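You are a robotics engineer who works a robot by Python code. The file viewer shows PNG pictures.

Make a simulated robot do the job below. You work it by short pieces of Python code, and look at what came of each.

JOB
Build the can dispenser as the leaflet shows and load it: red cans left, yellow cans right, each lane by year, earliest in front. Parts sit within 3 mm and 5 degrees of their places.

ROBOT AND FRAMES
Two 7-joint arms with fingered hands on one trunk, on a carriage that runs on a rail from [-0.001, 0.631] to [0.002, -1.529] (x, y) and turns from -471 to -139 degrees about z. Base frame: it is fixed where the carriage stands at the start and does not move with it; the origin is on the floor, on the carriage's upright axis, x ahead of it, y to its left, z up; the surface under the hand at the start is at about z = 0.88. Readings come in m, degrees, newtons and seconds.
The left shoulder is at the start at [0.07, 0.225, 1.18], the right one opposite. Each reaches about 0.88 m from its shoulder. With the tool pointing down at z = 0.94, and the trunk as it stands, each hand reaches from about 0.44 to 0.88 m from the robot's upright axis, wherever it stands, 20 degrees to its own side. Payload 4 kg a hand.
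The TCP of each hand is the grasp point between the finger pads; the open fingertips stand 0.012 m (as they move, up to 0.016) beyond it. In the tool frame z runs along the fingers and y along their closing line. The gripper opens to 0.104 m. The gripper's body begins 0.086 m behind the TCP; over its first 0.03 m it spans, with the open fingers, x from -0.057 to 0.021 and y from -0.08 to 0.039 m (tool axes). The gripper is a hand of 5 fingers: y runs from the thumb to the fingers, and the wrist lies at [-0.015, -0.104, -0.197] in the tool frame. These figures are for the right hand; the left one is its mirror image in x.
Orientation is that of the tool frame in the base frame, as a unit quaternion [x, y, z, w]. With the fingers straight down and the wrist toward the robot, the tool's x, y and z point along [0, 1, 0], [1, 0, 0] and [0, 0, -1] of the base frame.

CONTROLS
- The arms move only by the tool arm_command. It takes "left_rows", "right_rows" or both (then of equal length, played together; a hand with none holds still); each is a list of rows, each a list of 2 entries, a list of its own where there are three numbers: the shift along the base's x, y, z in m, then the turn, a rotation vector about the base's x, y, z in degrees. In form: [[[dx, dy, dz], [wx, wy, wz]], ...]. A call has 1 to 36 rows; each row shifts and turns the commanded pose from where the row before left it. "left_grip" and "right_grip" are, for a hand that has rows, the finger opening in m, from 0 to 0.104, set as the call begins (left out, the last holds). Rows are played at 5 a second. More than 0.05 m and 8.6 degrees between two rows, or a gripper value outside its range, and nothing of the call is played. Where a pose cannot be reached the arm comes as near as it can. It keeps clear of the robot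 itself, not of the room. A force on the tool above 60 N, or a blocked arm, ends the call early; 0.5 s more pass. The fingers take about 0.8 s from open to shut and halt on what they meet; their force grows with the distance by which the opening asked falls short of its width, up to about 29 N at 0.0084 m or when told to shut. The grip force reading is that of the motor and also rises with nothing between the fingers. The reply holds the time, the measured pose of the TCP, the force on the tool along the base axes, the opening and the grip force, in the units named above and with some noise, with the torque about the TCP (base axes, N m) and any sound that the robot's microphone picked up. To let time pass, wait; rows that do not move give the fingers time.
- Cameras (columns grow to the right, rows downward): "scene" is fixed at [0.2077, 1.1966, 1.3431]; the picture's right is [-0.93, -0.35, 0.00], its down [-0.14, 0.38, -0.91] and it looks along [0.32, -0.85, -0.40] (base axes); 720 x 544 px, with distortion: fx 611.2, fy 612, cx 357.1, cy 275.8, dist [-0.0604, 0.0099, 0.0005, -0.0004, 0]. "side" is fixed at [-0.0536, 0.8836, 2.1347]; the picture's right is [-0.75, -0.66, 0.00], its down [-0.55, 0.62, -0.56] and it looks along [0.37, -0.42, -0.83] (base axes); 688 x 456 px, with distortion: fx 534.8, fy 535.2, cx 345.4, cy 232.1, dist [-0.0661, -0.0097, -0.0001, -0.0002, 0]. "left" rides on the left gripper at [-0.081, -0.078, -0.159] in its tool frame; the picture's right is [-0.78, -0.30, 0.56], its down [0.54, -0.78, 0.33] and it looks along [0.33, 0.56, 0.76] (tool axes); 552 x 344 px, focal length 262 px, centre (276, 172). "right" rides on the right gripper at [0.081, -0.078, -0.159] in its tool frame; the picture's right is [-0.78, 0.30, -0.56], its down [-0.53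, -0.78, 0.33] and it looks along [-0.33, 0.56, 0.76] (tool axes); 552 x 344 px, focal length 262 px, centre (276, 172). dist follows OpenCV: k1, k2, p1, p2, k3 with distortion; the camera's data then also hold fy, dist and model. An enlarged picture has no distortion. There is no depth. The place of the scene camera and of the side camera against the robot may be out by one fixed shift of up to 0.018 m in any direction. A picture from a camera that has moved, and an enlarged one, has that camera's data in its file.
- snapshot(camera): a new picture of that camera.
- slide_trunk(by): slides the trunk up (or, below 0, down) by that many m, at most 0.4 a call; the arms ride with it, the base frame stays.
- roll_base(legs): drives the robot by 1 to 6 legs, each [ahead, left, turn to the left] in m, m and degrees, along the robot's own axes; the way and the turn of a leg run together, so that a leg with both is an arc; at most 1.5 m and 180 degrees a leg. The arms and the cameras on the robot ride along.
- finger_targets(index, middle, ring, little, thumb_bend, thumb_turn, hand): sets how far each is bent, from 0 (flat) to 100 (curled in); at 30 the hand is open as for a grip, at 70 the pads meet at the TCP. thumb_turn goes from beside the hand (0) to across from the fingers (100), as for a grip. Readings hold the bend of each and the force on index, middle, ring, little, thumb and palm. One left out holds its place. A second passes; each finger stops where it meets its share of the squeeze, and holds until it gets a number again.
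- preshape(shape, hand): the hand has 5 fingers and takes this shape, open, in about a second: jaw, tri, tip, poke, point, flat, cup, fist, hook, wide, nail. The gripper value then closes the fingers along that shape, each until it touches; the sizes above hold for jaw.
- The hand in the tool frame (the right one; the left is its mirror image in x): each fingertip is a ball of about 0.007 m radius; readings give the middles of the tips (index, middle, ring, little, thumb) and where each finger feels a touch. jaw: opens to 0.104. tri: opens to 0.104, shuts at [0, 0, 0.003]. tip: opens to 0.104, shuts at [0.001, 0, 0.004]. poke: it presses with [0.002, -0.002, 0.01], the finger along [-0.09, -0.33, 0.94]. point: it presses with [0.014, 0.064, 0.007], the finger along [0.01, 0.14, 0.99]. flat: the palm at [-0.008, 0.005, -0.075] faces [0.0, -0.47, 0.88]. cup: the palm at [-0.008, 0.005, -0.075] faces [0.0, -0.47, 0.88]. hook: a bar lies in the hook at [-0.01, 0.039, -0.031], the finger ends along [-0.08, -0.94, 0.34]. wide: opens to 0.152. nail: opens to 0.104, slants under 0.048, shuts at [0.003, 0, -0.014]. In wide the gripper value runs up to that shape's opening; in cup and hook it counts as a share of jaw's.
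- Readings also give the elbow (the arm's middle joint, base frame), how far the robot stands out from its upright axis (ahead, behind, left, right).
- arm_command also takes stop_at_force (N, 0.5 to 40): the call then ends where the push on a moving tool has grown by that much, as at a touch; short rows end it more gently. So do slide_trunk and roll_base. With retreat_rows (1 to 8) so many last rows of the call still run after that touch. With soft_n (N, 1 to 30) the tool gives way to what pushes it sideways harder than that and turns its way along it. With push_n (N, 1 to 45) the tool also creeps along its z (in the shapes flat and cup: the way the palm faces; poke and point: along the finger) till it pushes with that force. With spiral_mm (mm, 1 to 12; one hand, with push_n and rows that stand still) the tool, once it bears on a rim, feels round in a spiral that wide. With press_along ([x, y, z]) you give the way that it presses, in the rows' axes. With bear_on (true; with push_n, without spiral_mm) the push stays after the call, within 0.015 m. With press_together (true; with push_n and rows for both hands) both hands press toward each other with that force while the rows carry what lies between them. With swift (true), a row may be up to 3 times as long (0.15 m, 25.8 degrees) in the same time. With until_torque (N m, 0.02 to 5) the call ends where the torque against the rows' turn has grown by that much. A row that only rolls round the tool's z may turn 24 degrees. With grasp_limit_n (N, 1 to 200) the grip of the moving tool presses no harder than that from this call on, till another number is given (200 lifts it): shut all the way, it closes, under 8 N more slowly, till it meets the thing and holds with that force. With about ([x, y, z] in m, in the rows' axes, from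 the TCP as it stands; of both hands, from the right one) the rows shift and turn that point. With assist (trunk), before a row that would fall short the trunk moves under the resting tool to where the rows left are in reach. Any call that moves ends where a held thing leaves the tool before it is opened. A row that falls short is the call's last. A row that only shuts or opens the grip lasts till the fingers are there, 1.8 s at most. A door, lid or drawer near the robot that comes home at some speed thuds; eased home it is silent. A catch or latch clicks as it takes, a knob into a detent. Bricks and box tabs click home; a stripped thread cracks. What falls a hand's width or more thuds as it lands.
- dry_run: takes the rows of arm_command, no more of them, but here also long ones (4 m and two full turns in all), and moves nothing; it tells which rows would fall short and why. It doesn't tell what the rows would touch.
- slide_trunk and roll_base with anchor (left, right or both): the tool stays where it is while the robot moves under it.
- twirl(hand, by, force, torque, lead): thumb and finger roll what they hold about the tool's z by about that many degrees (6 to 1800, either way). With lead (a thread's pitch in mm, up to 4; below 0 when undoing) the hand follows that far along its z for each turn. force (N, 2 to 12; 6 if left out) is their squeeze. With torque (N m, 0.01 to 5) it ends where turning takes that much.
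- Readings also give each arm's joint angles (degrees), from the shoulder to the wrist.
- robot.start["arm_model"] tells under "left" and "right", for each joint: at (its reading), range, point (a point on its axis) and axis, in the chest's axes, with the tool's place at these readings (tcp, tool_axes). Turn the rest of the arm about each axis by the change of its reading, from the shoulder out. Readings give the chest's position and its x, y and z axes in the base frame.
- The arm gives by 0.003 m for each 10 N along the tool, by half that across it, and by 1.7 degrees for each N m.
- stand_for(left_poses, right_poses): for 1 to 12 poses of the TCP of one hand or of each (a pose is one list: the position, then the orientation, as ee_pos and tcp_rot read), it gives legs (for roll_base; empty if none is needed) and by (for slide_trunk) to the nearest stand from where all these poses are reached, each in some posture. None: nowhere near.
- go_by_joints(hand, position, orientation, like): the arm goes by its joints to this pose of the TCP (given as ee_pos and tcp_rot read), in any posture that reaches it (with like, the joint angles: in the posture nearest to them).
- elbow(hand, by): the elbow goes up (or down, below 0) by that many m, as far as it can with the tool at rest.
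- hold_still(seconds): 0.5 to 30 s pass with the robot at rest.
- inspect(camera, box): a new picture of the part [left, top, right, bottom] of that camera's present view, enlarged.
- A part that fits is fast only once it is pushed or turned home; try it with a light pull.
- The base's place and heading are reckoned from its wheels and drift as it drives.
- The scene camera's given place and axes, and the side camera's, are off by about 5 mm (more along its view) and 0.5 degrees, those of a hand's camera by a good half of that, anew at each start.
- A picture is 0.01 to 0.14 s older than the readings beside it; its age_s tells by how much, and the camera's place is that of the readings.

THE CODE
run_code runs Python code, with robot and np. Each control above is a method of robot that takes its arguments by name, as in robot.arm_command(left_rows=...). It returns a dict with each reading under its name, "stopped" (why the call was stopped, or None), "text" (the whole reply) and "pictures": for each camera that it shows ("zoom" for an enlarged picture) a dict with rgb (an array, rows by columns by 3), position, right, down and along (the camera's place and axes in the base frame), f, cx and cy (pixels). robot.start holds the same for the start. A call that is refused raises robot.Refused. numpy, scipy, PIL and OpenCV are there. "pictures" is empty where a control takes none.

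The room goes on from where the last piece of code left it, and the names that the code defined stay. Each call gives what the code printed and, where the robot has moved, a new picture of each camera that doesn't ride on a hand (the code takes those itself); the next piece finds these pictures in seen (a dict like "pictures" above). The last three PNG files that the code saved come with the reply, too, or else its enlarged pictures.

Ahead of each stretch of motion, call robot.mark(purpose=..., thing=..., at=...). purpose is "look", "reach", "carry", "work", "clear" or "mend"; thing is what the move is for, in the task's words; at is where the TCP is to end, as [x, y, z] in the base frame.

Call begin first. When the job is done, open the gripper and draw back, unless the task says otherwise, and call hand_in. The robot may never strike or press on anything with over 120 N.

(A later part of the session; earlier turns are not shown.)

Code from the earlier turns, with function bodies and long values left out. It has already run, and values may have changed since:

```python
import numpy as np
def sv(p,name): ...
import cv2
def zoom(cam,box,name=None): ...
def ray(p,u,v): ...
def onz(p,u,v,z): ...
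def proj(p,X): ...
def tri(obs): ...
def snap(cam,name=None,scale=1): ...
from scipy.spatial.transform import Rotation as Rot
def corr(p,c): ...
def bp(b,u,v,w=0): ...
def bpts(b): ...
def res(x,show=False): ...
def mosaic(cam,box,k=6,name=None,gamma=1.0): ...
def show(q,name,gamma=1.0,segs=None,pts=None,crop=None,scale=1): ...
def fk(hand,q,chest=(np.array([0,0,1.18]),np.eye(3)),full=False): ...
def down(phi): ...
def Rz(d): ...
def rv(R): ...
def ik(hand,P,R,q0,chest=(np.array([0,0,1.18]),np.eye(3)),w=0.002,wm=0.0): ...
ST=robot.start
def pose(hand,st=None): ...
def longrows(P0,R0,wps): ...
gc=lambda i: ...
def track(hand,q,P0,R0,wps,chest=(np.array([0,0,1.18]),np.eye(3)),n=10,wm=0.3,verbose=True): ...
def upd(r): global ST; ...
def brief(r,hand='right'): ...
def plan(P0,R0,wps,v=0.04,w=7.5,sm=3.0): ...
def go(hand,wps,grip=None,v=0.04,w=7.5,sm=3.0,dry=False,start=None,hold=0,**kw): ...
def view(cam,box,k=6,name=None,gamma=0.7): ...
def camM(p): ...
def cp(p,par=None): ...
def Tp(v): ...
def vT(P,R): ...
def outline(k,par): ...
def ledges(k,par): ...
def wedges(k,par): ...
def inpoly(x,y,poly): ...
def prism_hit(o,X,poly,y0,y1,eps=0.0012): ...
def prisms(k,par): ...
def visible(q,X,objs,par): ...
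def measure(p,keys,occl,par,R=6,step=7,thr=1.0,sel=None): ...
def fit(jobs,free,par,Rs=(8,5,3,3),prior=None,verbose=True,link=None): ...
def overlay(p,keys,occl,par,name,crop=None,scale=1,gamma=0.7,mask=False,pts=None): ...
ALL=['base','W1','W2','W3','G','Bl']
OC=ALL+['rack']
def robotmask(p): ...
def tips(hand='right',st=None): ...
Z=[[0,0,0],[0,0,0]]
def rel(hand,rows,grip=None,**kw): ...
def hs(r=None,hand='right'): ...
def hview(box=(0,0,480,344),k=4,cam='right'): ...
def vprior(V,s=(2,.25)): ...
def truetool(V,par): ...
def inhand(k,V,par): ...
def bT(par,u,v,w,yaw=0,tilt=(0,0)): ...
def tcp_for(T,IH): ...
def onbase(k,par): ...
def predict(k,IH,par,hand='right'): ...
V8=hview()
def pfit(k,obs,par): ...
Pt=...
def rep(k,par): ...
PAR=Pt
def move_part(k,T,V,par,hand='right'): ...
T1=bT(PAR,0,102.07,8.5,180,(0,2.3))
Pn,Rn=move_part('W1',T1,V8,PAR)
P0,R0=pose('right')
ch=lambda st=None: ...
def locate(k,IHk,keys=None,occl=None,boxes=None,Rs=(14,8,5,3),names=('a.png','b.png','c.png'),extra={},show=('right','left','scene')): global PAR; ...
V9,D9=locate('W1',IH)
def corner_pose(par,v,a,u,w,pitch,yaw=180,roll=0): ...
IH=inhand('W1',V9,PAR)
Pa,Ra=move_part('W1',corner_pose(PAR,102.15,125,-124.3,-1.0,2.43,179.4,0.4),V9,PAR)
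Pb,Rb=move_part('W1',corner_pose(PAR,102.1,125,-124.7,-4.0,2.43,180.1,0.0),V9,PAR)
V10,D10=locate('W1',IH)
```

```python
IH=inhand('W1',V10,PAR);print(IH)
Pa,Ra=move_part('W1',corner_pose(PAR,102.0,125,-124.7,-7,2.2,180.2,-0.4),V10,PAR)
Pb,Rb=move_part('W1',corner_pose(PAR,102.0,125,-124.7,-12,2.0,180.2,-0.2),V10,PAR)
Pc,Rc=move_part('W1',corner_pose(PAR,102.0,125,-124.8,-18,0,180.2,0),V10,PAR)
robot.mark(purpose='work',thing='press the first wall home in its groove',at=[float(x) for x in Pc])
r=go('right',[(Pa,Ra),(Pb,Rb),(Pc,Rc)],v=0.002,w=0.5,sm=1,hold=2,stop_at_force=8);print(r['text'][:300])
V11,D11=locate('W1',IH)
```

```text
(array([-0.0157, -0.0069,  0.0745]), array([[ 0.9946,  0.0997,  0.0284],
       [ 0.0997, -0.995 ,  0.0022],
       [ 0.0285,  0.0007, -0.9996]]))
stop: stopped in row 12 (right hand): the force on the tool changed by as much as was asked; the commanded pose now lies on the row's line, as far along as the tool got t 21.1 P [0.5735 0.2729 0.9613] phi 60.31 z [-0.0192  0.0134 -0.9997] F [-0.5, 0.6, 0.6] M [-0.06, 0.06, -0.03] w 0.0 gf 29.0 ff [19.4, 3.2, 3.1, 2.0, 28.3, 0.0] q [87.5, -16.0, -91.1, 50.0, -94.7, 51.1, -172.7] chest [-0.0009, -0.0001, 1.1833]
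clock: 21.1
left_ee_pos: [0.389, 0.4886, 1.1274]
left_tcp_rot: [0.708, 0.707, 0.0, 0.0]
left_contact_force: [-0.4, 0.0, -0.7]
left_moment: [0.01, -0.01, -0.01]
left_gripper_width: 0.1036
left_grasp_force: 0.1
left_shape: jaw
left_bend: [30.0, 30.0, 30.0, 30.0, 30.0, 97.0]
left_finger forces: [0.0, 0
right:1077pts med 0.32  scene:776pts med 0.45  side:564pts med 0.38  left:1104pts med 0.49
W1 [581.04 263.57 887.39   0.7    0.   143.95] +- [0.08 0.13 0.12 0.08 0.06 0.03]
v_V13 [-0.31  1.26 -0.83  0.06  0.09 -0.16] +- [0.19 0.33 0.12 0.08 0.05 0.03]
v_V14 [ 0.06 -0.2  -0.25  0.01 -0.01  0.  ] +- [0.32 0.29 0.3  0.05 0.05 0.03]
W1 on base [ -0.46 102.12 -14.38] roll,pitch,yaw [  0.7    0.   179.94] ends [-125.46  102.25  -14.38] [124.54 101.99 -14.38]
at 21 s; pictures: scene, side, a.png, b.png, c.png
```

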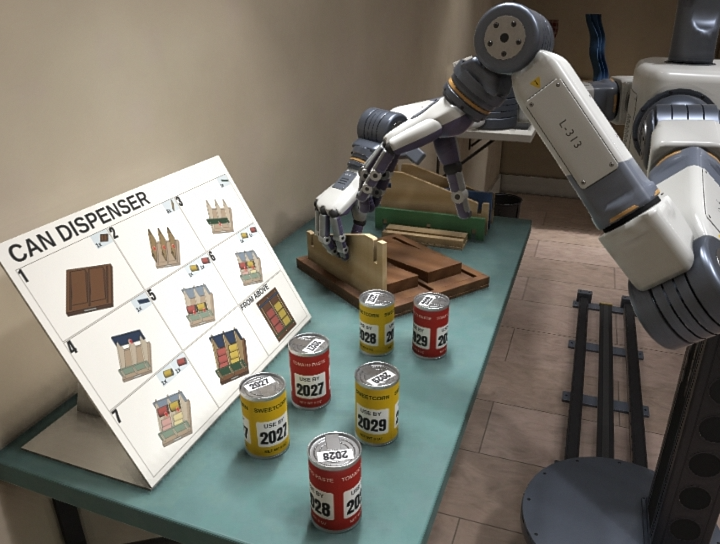

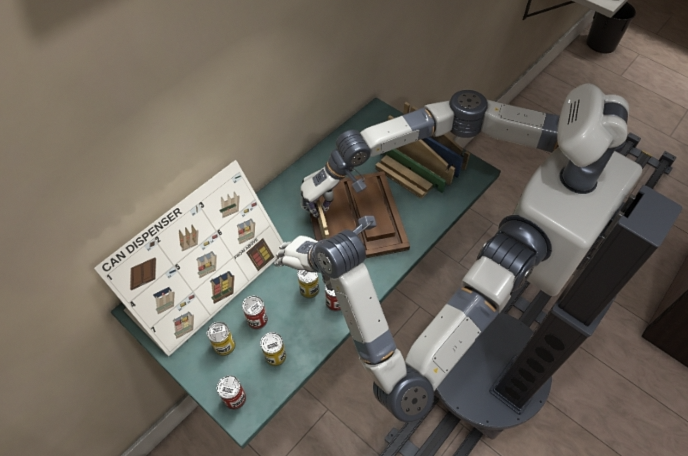

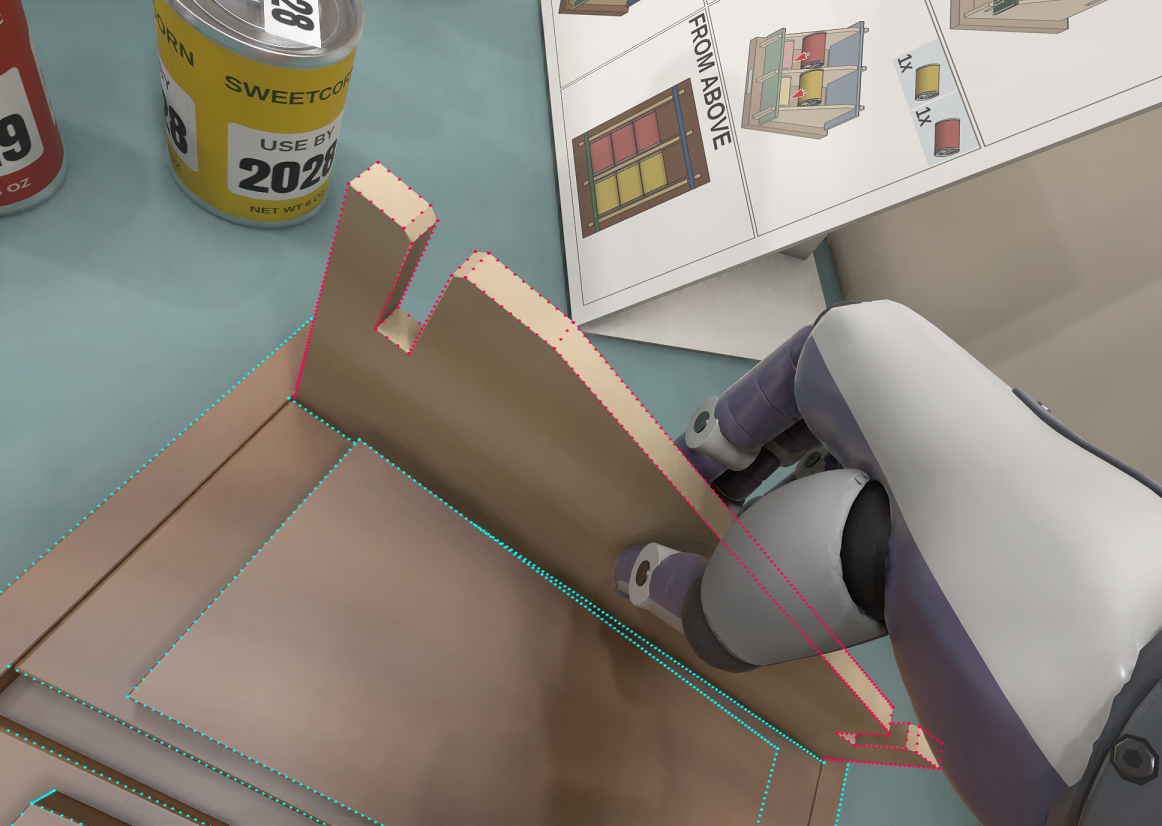

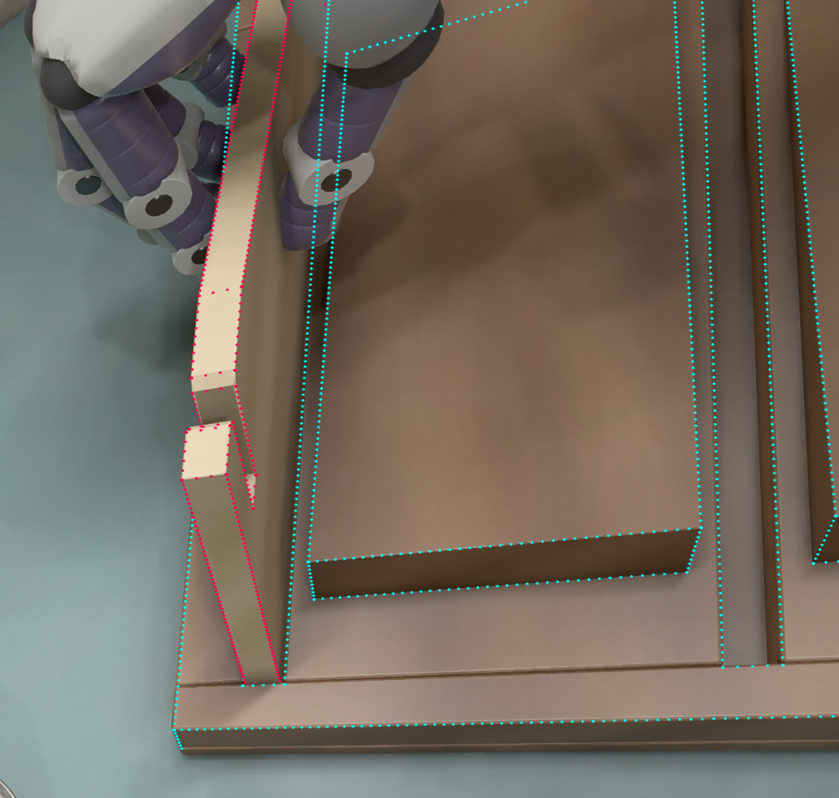

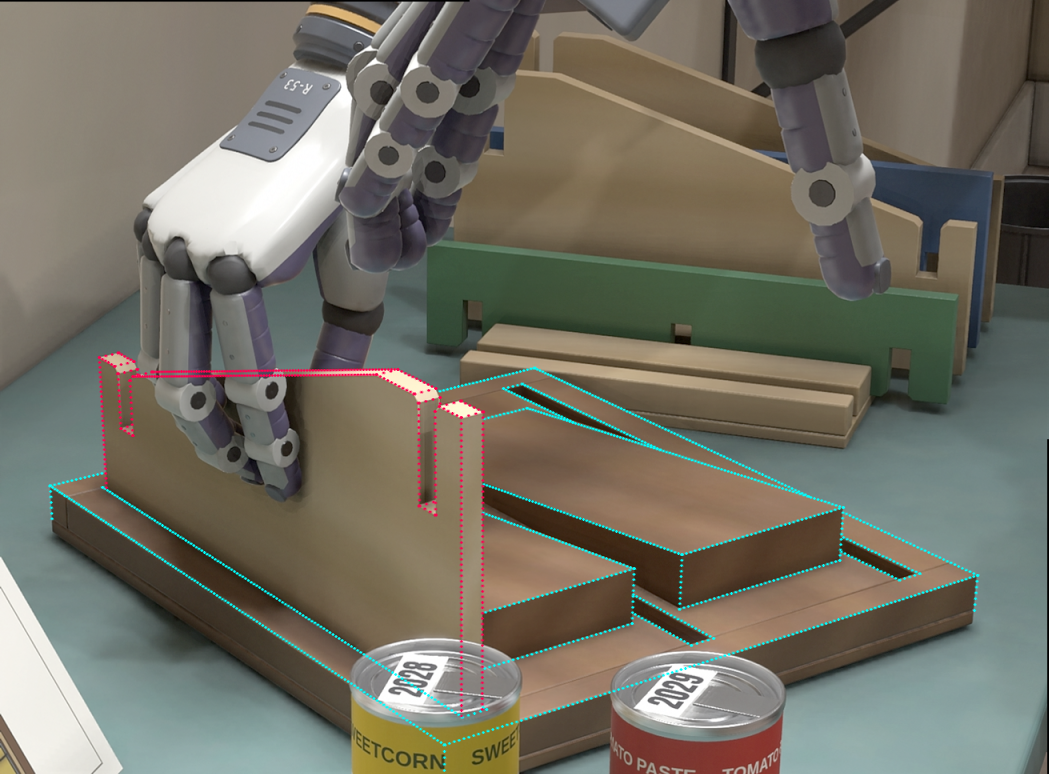

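```python
Pv,Rv=truetool(V11,PAR);cl,cs=cp(D11['left']),cp(D11['scene'])
for n,a,b in (('idx DIP',(197,257),(287,449)),('idx PIP',(158,205),(271,390)),('mid PIP',(88,185),(197,401))):
    X,e=tri([(cl,a[0]/.8,a[1]/.8),(cs,b[0]/.8,b[1]/.8)]);print(n,Rv.T@(X-Pv),e)
o,d=ray(cs,233/.8,454/.8);o=Rv.T@(o-Pv);d=Rv.T@d;print('mid DIP',o+d*(-0.003-o[0])/d[0])
hs()
```

```text
idx DIP [ 0.016   0.0123 -0.0111] [0.0005, 0.0005]
idx PIP [ 0.0165  0.0187 -0.0348] [0.0001, 0.0001]
mid PIP [-0.0038  0.0364 -0.0297] [0.0001, 0.0001]
mid DIP [-0.003   0.0218 -0.0061]
{'contact_force': [-0.5, 0.6, 0.6], 'gripper_width': 0.0, 'grasp_force': 29.0, 'bend': [68.0, 71.0, 71.0, 72.0, 67.0, 100.0], 'finger forces': [19.4, 3.2, 3.1, 2.0, 28.3, 0.0], 'fingertips': [[0.0063, 0.0052, 0.0043], [-0.0109, 0.0049, 0.0045], [-0.0267, 0.0032, 0.0005], [-0.0416, 0.0003, -0.0136], [0.0, -0.0138, 0.0026]], 'touch': [[0.0071, 0.0022, 0.0043], [-0.0106, 0.0004, 0.0022], [-0.0268, -0.0013, 0.0002], [-0.0417, -0.0042, -0.0128], [0.0002, -0.0078, 0.0027]]}
at 21 s; pictures: none, as the robot has not moved
```

```python
robot.mark(purpose='clear',thing='first wall',at=[0.573,0.273,1.05])
r=rel('right',[Z],grip=0.032);hs()
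P0,R0=pose('right')
wps=[(P0+[0,0,0.085],R0,0.03),(np.array([0.545,0.08,1.075]),down(-15)),(np.array([0.528,-0.1102,1.05]),down(-90)),(np.array([0.528,-0.1102,1.025]),down(-90),0.02)]
_=go('right',wps,dry=True)
```

```text
stop: None t 22.4 P [0.5745 0.273  0.9594] phi 60.31 z [-0.0192  0.0134 -0.9997] F [0.2, -0.1, -0.7] M [0.0, 0.04, -0.01] w 0.0336 gf 0.0 ff [0.0, 0.0, 0.1, 0.0, 0.0, 0.1] q [87.4, -15.9, -91.2, 50.2, -94.9, 50.9, -172.5] chest [-0.0004, -0.0013, 1.1839]
{'contact_force': [0.2, -0.1, -0.7], 'mean force': [0.13, -0.35, 1.07], 'gripper_width': 0.0336, 'grasp_force': 0.0, 'bend': [57.0, 58.0, 58.0, 58.0, 57.0, 100.0], 'finger forces': [0.0, 0.0, 0.1, 0.0, 0.0, 0.1], 'fingertips': [[0.0062, 0.0239, 0.0038], [-0.0106, 0.0233, 0.004], [-0.0272, 0.0229, -0.0004], [-0.0429, 0.0259, -0.0127], [0.0001, -0.025, 0.003]]}
28 rows: every row is in reach
at 23 s; pictures: scene, side
```

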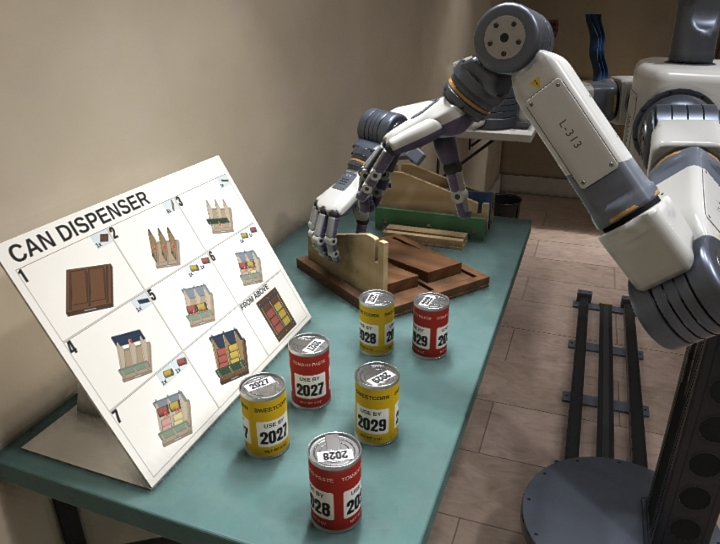

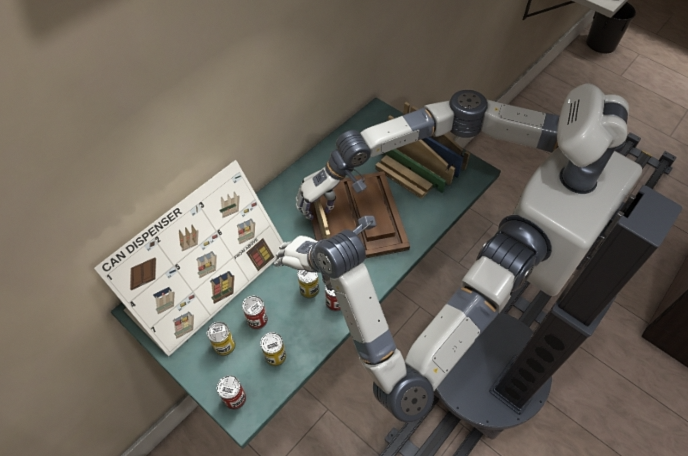

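```python
robot.mark(purpose='reach',thing='second wall',at=[0.528,-0.1102,0.977])
r=go('right',wps)
V=hview();Pt=fit([(V,['W2','W3','G','Bl'],OC)],{'v_'+V['id']:None},PAR,Rs=(20,10,5,3),prior=vprior(V))
print(truetool(V,Pt));overlay(V,ALL,OC,Pt,'a.png',scale=0.6,pts=tips());PAR=Pt
CAL=[(V,['W2','W3','G','Bl'],OC,dict(PAR))]
```

```text
stop: None t 28.7 P [ 0.5268 -0.1101  1.026 ] phi -89.89 z [-0.002 -0.002 -1.   ] F [0.0, 0.4, 0.4] M [0.02, 0.0, -0.01] w 0.0335 gf 0.0 ff [0.0, 0.0, 0.1, 0.0, 0.0, 0.1] q [114.5, 12.6, -115.4, 89.6, -78.6, 106.7, -22.4] chest [-0.001, 0.0007, 1.182]
right:1052pts med 0.31
v_V15 [ 0.05  0.29  0.04 -0.15  0.07 -0.07] +- [0.25 0.21 0.16 0.05 0.06 0.03]
(array([ 0.5266, -0.1101,  1.0264]), array([[ 1.    ,  0.0007, -0.0032],
       [ 0.0007, -1.    , -0.0047],
       [-0.0032,  0.0047, -1.    ]]))
at 29 s; pictures: scene, side, a.png
```

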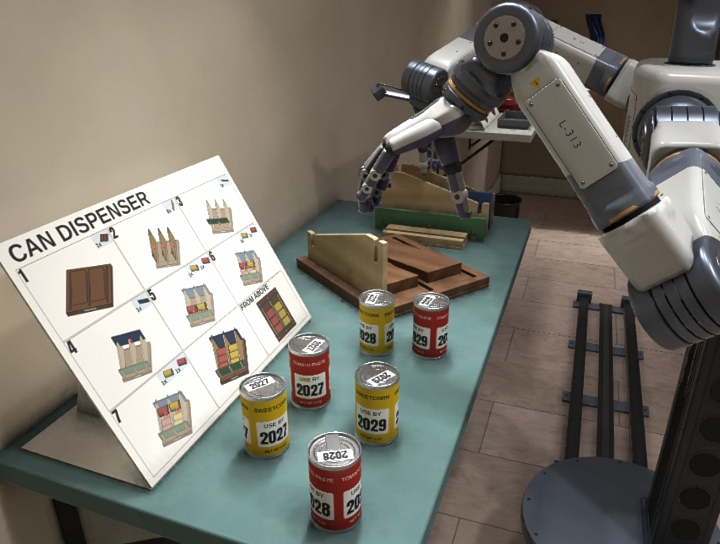

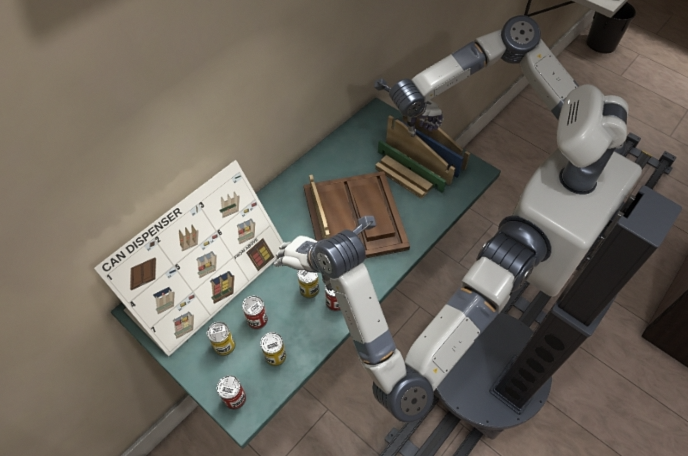

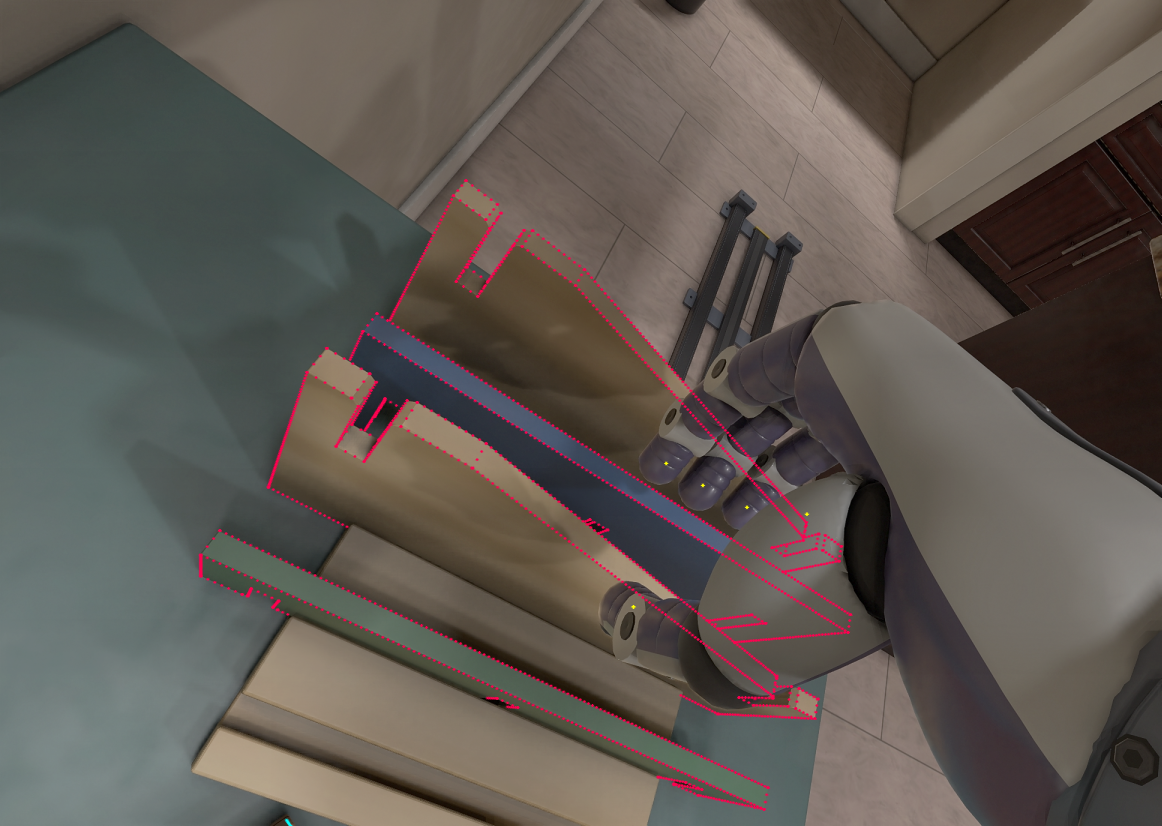

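```python
r=go('right',[([0.5268,-0.1108,0.977],down(-89.9))],v=0.018,sm=2)
def grip_wait(hand='right',need=20,n=4,**kw):
    r=rel(hand,[Z],grip=0.0,**kw)
    for i in range(n):
        if r[hand+'_finger forces'][4]>=need: break
        r=upd(robot.hold_still(seconds=0.5))
    hs(r,hand);return r
if not r['stopped'] and max(r['right_finger forces'])<1: r=grip_wait()
def rackfit(k,others):
    global PAR
    V=hview();Pt=fit([(V,others,OC)],{'v_'+V['id']:None},PAR,Rs=(20,10,5,3),prior=vprior(V))
    Pt=fit([(V,[k],OC)],{k:None},Pt,Rs=(25,15,8,4,3));PAR=Pt
    overlay(V,ALL,OC,Pt,'a.png',scale=0.6,pts=tips());I=inhand(k,V,PAR);print(I);return V,I
V,IH=rackfit('W2',['W3','G','Bl'])
```

```text
stop: None t 30.1 P [ 0.5275 -0.1097  0.9766] phi -89.77 z [-0.002 -0.002 -1.   ] F [0.1, -0.8, 1.2] M [-0.01, 0.02, -0.01] w 0.0335 gf 0.1 ff [0.1, 0.0, 0.0, 0.0, 0.0, 0.0] q [110.1, 11.7, -118.4, 90.1, -81.4, 102.3, -19.9] chest [0.0012, 0.0008, 1.1832]
stop: None t 32.2 P [ 0.5275 -0.11    0.9766] phi -89.77 z [-0.004 -0.004 -1.   ] F [0.7, -0.2, -0.1] M [-0.02, -0.02, 0.16] w 0.0018 gf 29.1 ff [13.6, 7.8, 5.0, 0.1, 25.8, 0.0] q [110.1, 11.8, -118.4, 90.1, -81.5, 102.3, -20.1] chest [0.0012, 0.0007, 1.1832]
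{'contact_force': [0.7, -0.2, -0.1], 'mean force': [0.14, -0.11, 0.26], 'gripper_width': 0.0018, 'grasp_force': 29.1, 'bend': [70.0, 70.0, 70.0, 72.0, 66.0, 100.0], 'finger forces': [13.6, 7.8, 5.0, 0.1, 25.8, 0.0], 'fingertips': [[0.0041, 0.0057, 0.0042], [-0.0089, 0.0056, 0.0041], [-0.0288, 0.0058, 0.0007], [-0.043, 0.0034, -0.0125], [-0.0002, -0.0116, 0.0026]], 'touch': [[0.0052, 0.0019, 0.0045], [-0.0086, 0.0027, 0.0043], [-0.028, 0.0001, 0.0011], None, [0.0, -0.0074, 0.001]]}
right:773pts med 0.39
v_V16 [-0.15  0.77 -0.45 -0.15 -0.03 -0.04] +- [0.28 0.34 0.2  0.1  0.08 0.04]
right:417pts med 0.17
W2 [ 509.08 -107.36  884.87   -0.37   -0.05   -0.63] +- [0.1  0.11 0.21 0.08 0.06 0.04]
(array([-0.018 , -0.0029,  0.0915]), array([[ 0.9999,  0.0143, -0.0044],
       [ 0.0143, -0.9999,  0.0001],
       [-0.0044, -0.0002, -1.    ]]))
at 32 s; pictures: scene, side, a.png
```

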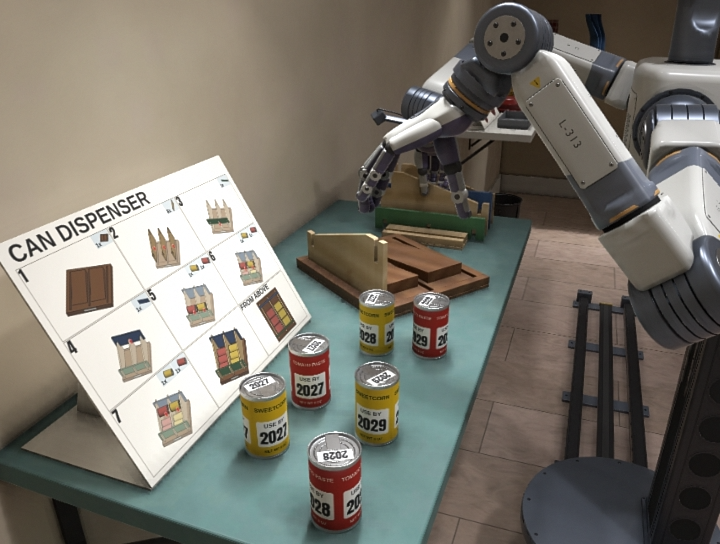

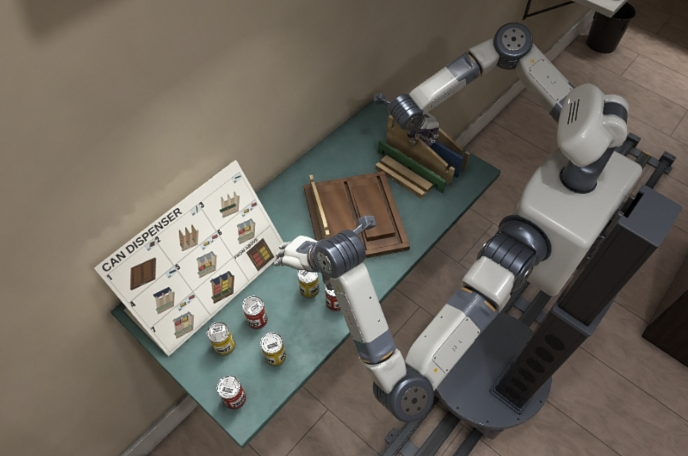

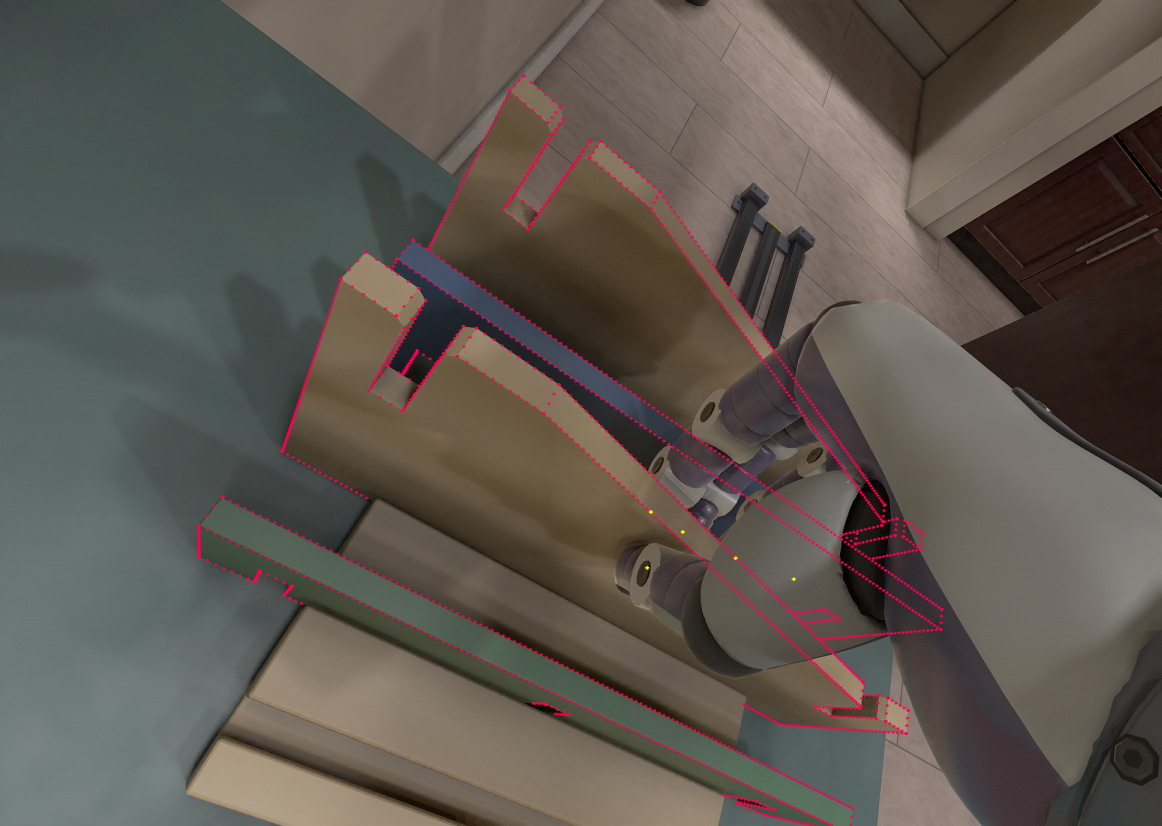

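```python
def yawed(IH,deg,c=np.array([0,-0.003,0.003])):
    R=Rz(deg);return c+R@(IH[0]-c),R@IH[1]
IHp=yawed(IH,5.5);print(IHp)
Pg,Rg=tcp_for(bT(PAR,0,0,31,180),IHp)
P0,R0=pose('right')
wps=[(P0+[0,0,0.025],R0,0.012),(P0+[0,0.004,0.125],R0,0.03),(np.array([0.52,0.01,1.125]),down(-25)),(Pg+[0,0,0.095],Rg),(Pg,Rg,0.025)]
ps=go('right',wps,dry=True);print(Pg,Rg)
for e in(0,4):
    w2=wps[:-1]+[(Pg,Rz(e)@Rg),(Pg-[0,0,0.046],Rz(e)@Rg)]
    print(robot.dry_run(right_rows=longrows(P0,R0,[w[:2] for w in w2]))['text'].split('\n')[0])
    _=track('right',np.array(ST['right_joint angles']),P0,R0,[w[:2] for w in w2],ch(),n=5)
```

```text
(array([-0.0179, -0.0046,  0.0915]), array([[ 0.9939,  0.1101, -0.0044],
       [ 0.1101, -0.9939, -0.0003],
       [-0.0044, -0.0002, -1.    ]]))
33 rows: every row is in reach
[0.5078 0.1938 1.0242] [[-0.8689  0.495   0.0037]
 [ 0.495   0.8689 -0.0024]
 [-0.0044 -0.0003 -1.    ]]
every row is in reach
[ 0.528 -0.11   1.002] [ 116.   10. -123.   90.  -76.  100.  -22.] 0.0 15.2 elbow [ 0.38 -0.27  1.32]
[ 0.528 -0.106  1.102] [ 129.    9. -123.   87.  -66.  104.  -30.] 0.0 10.7 elbow [ 0.34 -0.26  1.39]
[0.52  0.01  1.125] [ 131.    9. -111.   99.  -87.   84.  -71.] 0.0 31.0 elbow [ 0.33 -0.26  1.4 ]
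[0.508 0.194 1.119] [ 109.    2.  -91.   81.  -84.   58. -157.] 0.0 14.9 elbow [ 0.39 -0.21  1.3 ]
[0.508 0.194 1.024] [ 101.    2.  -97.   86.  -95.   51. -151.] 0.0 20.5 elbow [ 0.41 -0.22  1.25]
[0.508 0.194 0.978] [  98.    2. -100.   86. -100.   47. -149.] 0.0 22.9 elbow [ 0.41 -0.22  1.22]
every row is in reach
[ 0.528 -0.11   1.002] [ 116.   10. -123.   90.  -76.  100.  -22.] 0.0 15.2 elbow [ 0.38 -0.27  1.32]
[ 0.528 -0.106  1.102] [ 129.    9. -123.   87.  -66.  104.  -30.] 0.0 10.7 elbow [ 0.34 -0.26  1.39]
[0.52  0.01  1.125] [ 131.    9. -111.   99.  -87.   84.  -71.] 0.0 31.0 elbow [ 0.33 -0.26  1.4 ]
[0.508 0.194 1.119] [ 109.    2.  -91.   81.  -84.   58. -157.] 0.0 14.9 elbow [ 0.39 -0.21  1.3 ]
[0.508 0.194 1.024] [ 100.    2.  -96.   85.  -93.   51. -158.] 0.0 13.9 elbow [ 0.41 -0.22  1.24]
[0.508 0.194 0.978] [  96.    2.  -99.   85.  -97.   47. -156.] 0.0 15.8 elbow [ 0.41 -0.22  1.22]
at 32 s; pictures: scene, side
```

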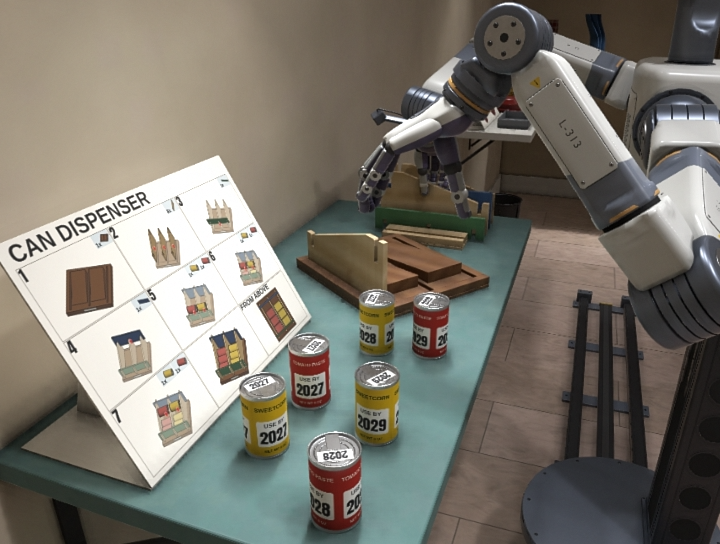

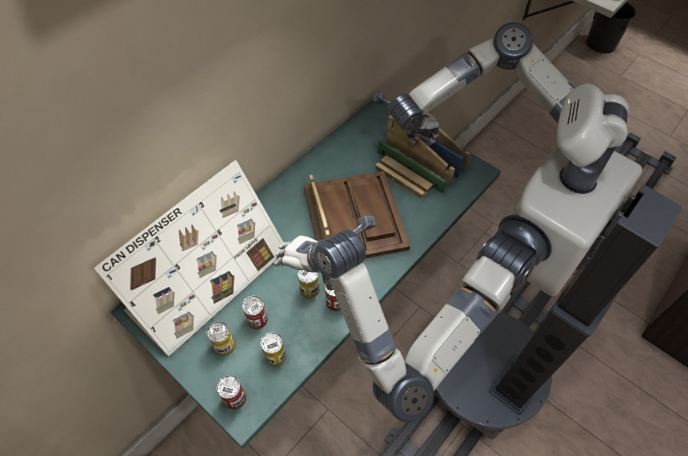

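```python
def coarse(k,IHk,V,par,yaws=np.arange(-6,6.1,0.75),rolls=np.arange(-6,6.1,1.0),pitches=np.arange(-4,4.1,1.0),c=np.array([0,-0.003,0.003])):
    q=cp(V,par);Pv,Rv=truetool(V,par);s=3
    im=cv2.resize(255*(np.asarray(V['rgb']).astype(np.float32)/255)**0.7,None,fx=1/s,fy=1/s,interpolation=cv2.INTER_AREA)
    im=cv2.GaussianBlur(im,(0,0),2.0);gx=cv2.Sobel(im,cv2.CV_32F,1,0);gy=cv2.Sobel(im,cv2.CV_32F,0,1)
    mk=cv2.resize(robotmask(V).astype(np.uint8),im.shape[1::-1],interpolation=cv2.INTER_NEAREST)>0;gx[mk]=0;gy[mk]=0
    pr=dict(par);pr[k]=vT(Pv+Rv@IHk[0],Rv@IHk[1]);E=ledges(k,pr);X=[];Dn=[]
    for a,b in E:
        n=int(np.linalg.norm(a-b)/0.003)
        for t in(np.arange(n)+.5)/max(n,1): X.append(a+(b-a)*t);Dn.append((b-a)/np.linalg.norm(b-a))
    X=np.array(X);Dn=np.array(Dn);P,R=Tp(pr[k]);v=visible(q,X@R.T+P,[k],pr);X,Dn=X[v],Dn[v];best=[]
    for y in yaws:
        for r_ in rolls:
            for p_ in pitches:
                Rr=Rot.from_euler('xyz',[r_,p_,y],degrees=True).as_matrix();I=(c+Rr@(IHk[0]-c),Rr@IHk[1])
                P,R=Pv+Rv@I[0],Rv@I[1];W=X@R.T+P;uv=proj(q,W);t=proj(q,W+Dn@R.T*1e-3)-uv;t/=np.linalg.norm(t,axis=1)[:,None]
                u=np.clip((uv/s).astype(int),0,[im.shape[1]-1,im.shape[0]-1])
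                g=np.linalg.norm(-gx[u[:,1],u[:,0]]*t[:,1:2]+gy[u[:,1],u[:,0]]*t[:,0:1],axis=1)
                best.append((np.sqrt(g).mean(),y,r_,p_,I))
    best.sort(key=lambda b:-b[0]);print('coarse',[tuple(np.round(b[:4],2)) for b in best[:2]]);return best[0][4]
def locate(k,IHk,keys=None,occl=None,Rs=(14,8,5,3),names=('a.png','b.png','c.png'),extra={},show=('right','left','scene'),search=False,use=('right','scene','side','left')):
    global PAR
    keys=keys or ['base',k];occl=occl or OC
    if IHk is not None: predict(k,IHk,PAR)
    V=hview();S=view('side',[295,110,430,262],6);C=view('scene',[290,160,500,315],6);L=hview([380,0,552,165],6,'left')
    V['hide']=[[(1180,900),(1300,790),(1480,780),(1950,700),(1950,1400),(1700,1400),(1480,1060),(1250,1130),(1140,1080)]]
    C['hide']=[[(430,790),(990,800),(990,980),(430,980)]]
    fixed=[x for x in keys if x!=k]
    Pt=fit([(V,fixed,occl)],{'v_'+V['id']:None},PAR,Rs=(14,8),prior=vprior(V),verbose=False)
    if IHk is not None:
        if search: IHk=coarse(k,IHk,V,Pt)
        P,R=truetool(V,Pt);Pt[k]=vT(P+R@IHk[0],R@IHk[1])
        if search: Pt=fit([(V,[k],occl)],{k:None},Pt,Rs=(14,8,4),verbose=False)
    D={'right':V,'left':L,'scene':C,'side':S}
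    Pt=fit([(D[c],keys,occl) for c in use],{k:None,'v_'+V['id']:None,'v_'+L['id']:None,**extra},Pt,Rs=Rs,prior={**vprior(V),**vprior(L,(.7,.07))})
    PAR=Pt;rep(k,PAR)
    for n,c in zip(names,show): overlay(D[c],keys,occl,PAR,n,scale=0.6 if c=='right' else 0.8)
    return V,D
robot.mark(purpose='carry',thing='second wall to the middle groove of the base',at=[float(x) for x in Pg-[0,0,0.045]])
r=go('right',wps);hs()
V,D=locate('W2',IHp,search=True);IH=inhand('W2',V,PAR);print(IH)
```

```text
stop: None t 39.0 P [0.5093 0.193  1.024 ] phi 59.98 z [-0.0035 -0.0053 -1.    ] F [-0.6, -0.1, -1.4] M [0.02, -0.03, 0.03] w 0.001 gf 29.2 ff [15.0, 7.9, 3.6, 0.0, 26.4, 0.0] q [100.4, 2.0, -95.8, 84.6, -95.4, 52.1, -152.2] chest [0.0013, 0.0009, 1.1828]
{'contact_force': [-0.6, -0.1, -1.4], 'gripper_width': 0.001, 'grasp_force': 29.2, 'bend': [69.0, 70.0, 70.0, 72.0, 66.0, 100.0], 'finger forces': [15.0, 7.9, 3.6, 0.0, 26.4, 0.0], 'fingertips': [[0.0069, 0.0066, 0.0059], [-0.0098, 0.006, 0.0048], [-0.0272, 0.0058, 0.0007], [-0.0433, 0.0028, -0.0115], [-0.0002, -0.0113, 0.0028]], 'touch': [[0.0082, 0.0027, 0.0039], [-0.0095, 0.0021, 0.0043], [-0.0267, 0.0005, -0.0004], None, [0.0, -0.0065, 0.003]]}
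coarse [(np.float64(8.04), np.float64(-3.0), np.float64(4.0), np.float64(1.0)), (np.float64(7.98), np.float64(-3.0), np.float64(5.0), np.float64(1.0))]
right:1127pts med 0.30  scene:709pts med 0.49  side:603pts med 0.47  left:988pts med 0.65
W2 [518.31 178.04 933.05   4.8   -0.85 146.51] +- [0.07 0.08 0.18 0.08 0.08 0.03]
v_V17 [ 0.18  2.78  0.39  0.01  0.06 -0.04] +- [0.25 0.42 0.17 0.08 0.05 0.03]
v_V18 [ 0.03 -0.39 -0.13  0.05 -0.02  0.02] +- [0.31 0.35 0.35 0.05 0.05 0.03]
W2 on base [-0.95 -3.94 31.27] roll,pitch,yaw [   4.8    -0.85 -177.5 ] ends [-125.82   -9.39   33.12] [123.91   1.5   29.41]
(array([-0.0168, -0.0102,  0.0913]), array([[ 0.9981,  0.0585, -0.0184],
       [ 0.0597, -0.9953,  0.076 ],
       [-0.0139, -0.077 , -0.9969]]))
at 39 s; pictures: scene, side, a.png, b.png, c.png
```

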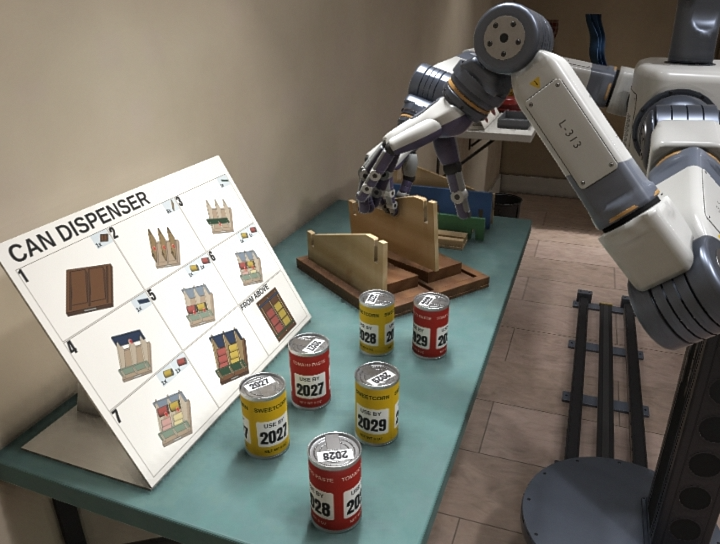

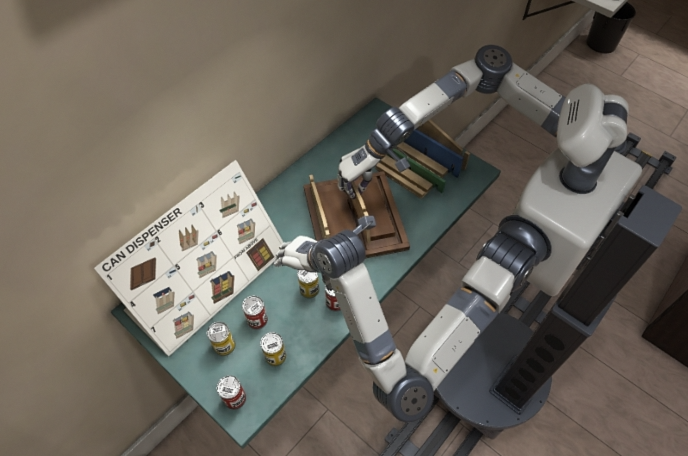

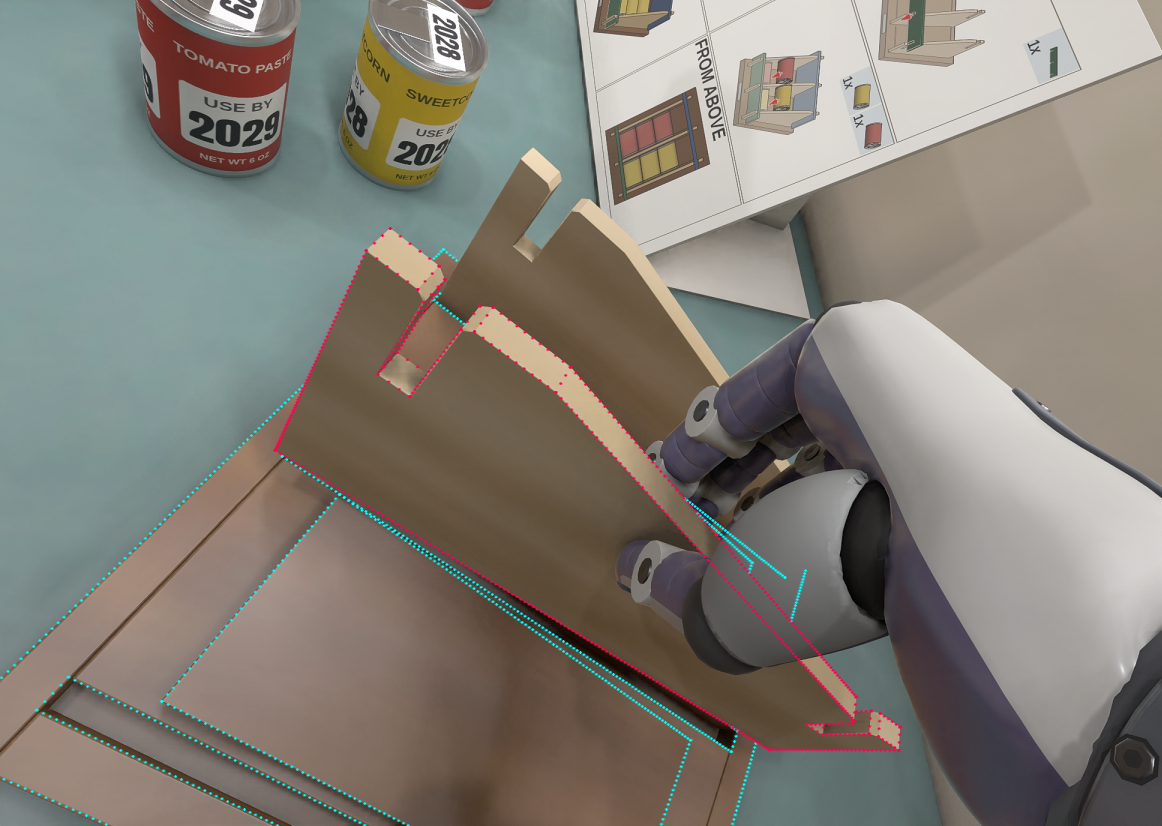

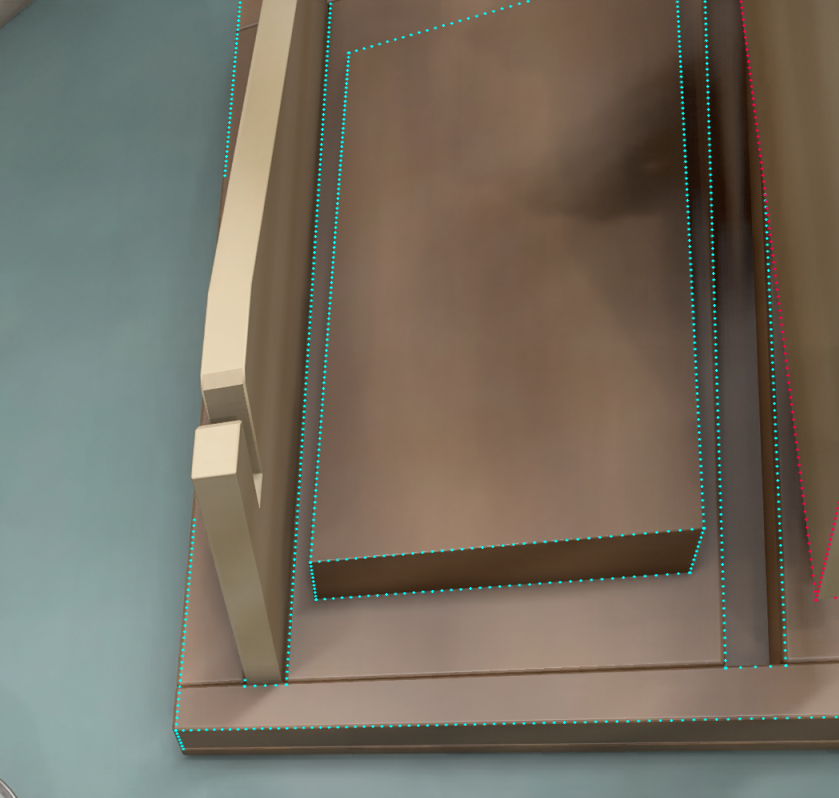

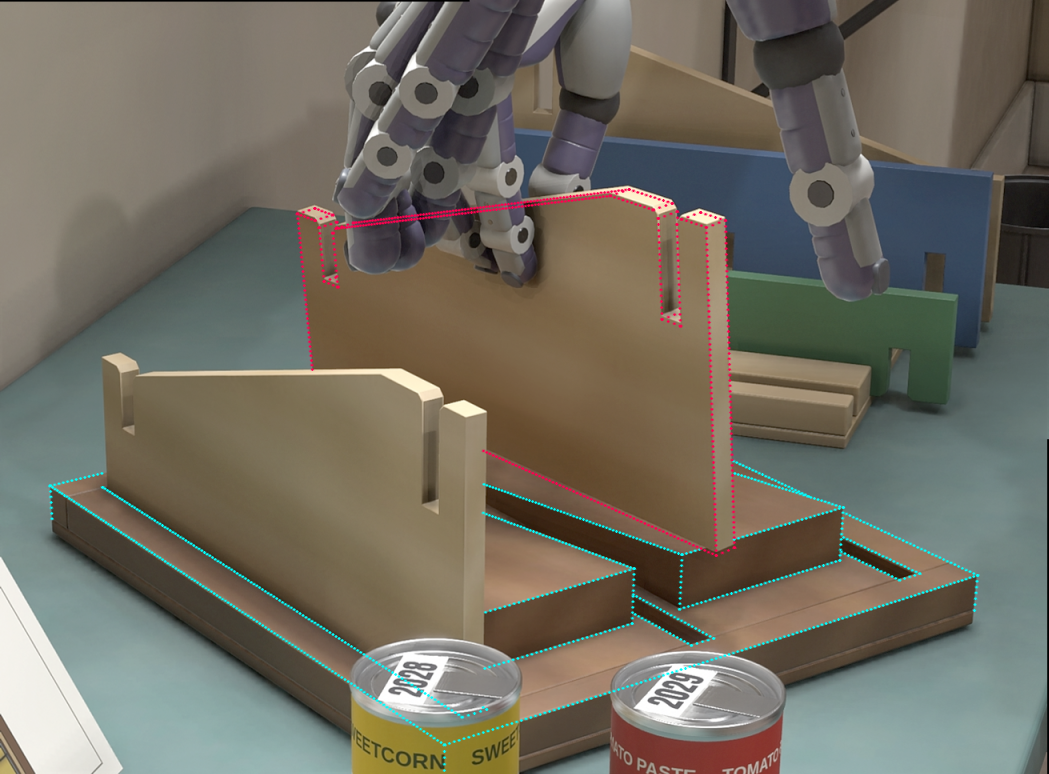

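```python
Pa,Ra=move_part('W2',corner_pose(PAR,0,125,-124.3,22,1.5,180.3,0.8),V,PAR)
Pb,Rb=move_part('W2',corner_pose(PAR,0,125,-124.3,3.5,2.3,180.2,0),V,PAR)
r=go('right',[(Pa,Ra),(Pb,Rb)],v=0.006,w=2,sm=2,hold=2)
V,D=locate('W2',IH,keys=['base','W1','W2']);IH=inhand('W2',V,PAR);print(IH)
```

```text
stop: None t 41.1 P [0.5039 0.1946 1.0013] phi 58.29 z [ 0.0869  0.0354 -0.9956] F [-0.4, -0.1, -1.8] M [0.0, 0.01, 0.0] w 0.0009 gf 28.5 ff [16.5, 6.8, 4.0, 0.1, 27.3, 0.0] q [99.7, 3.3, -99.5, 91.3, -108.6, 47.7, -139.9] chest [0.0013, 0.0008, 1.1828]
right:927pts med 0.76  scene:681pts med 0.62  side:634pts med 0.64  left:1089pts med 0.97
W2 [518.56 180.72 906.97   0.34   1.44 144.27] +- [0.14 0.19 0.19 0.13 0.1  0.07]
v_V19 [-1.57  1.61  0.98 -0.19  0.18 -0.14] +- [0.35 0.5  0.27 0.11 0.08 0.04]
v_V20 [ 0.21  1.01  0.82 -0.08  0.05 -0.02] +- [0.35 0.33 0.35 0.05 0.05 0.03]
W2 on base [-2.33 -1.63  5.19] roll,pitch,yaw [   0.34    1.44 -179.74] ends [-127.29   -2.19    2.05] [122.63  -1.07   8.32]
(array([-0.0167, -0.0105,  0.0954]), array([[ 0.9975,  0.0635, -0.0296],
       [ 0.0657, -0.9947,  0.0789],
       [-0.0244, -0.0807, -0.9964]]))
at 41 s; pictures: scene, side, a.png, b.png, c.png
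```

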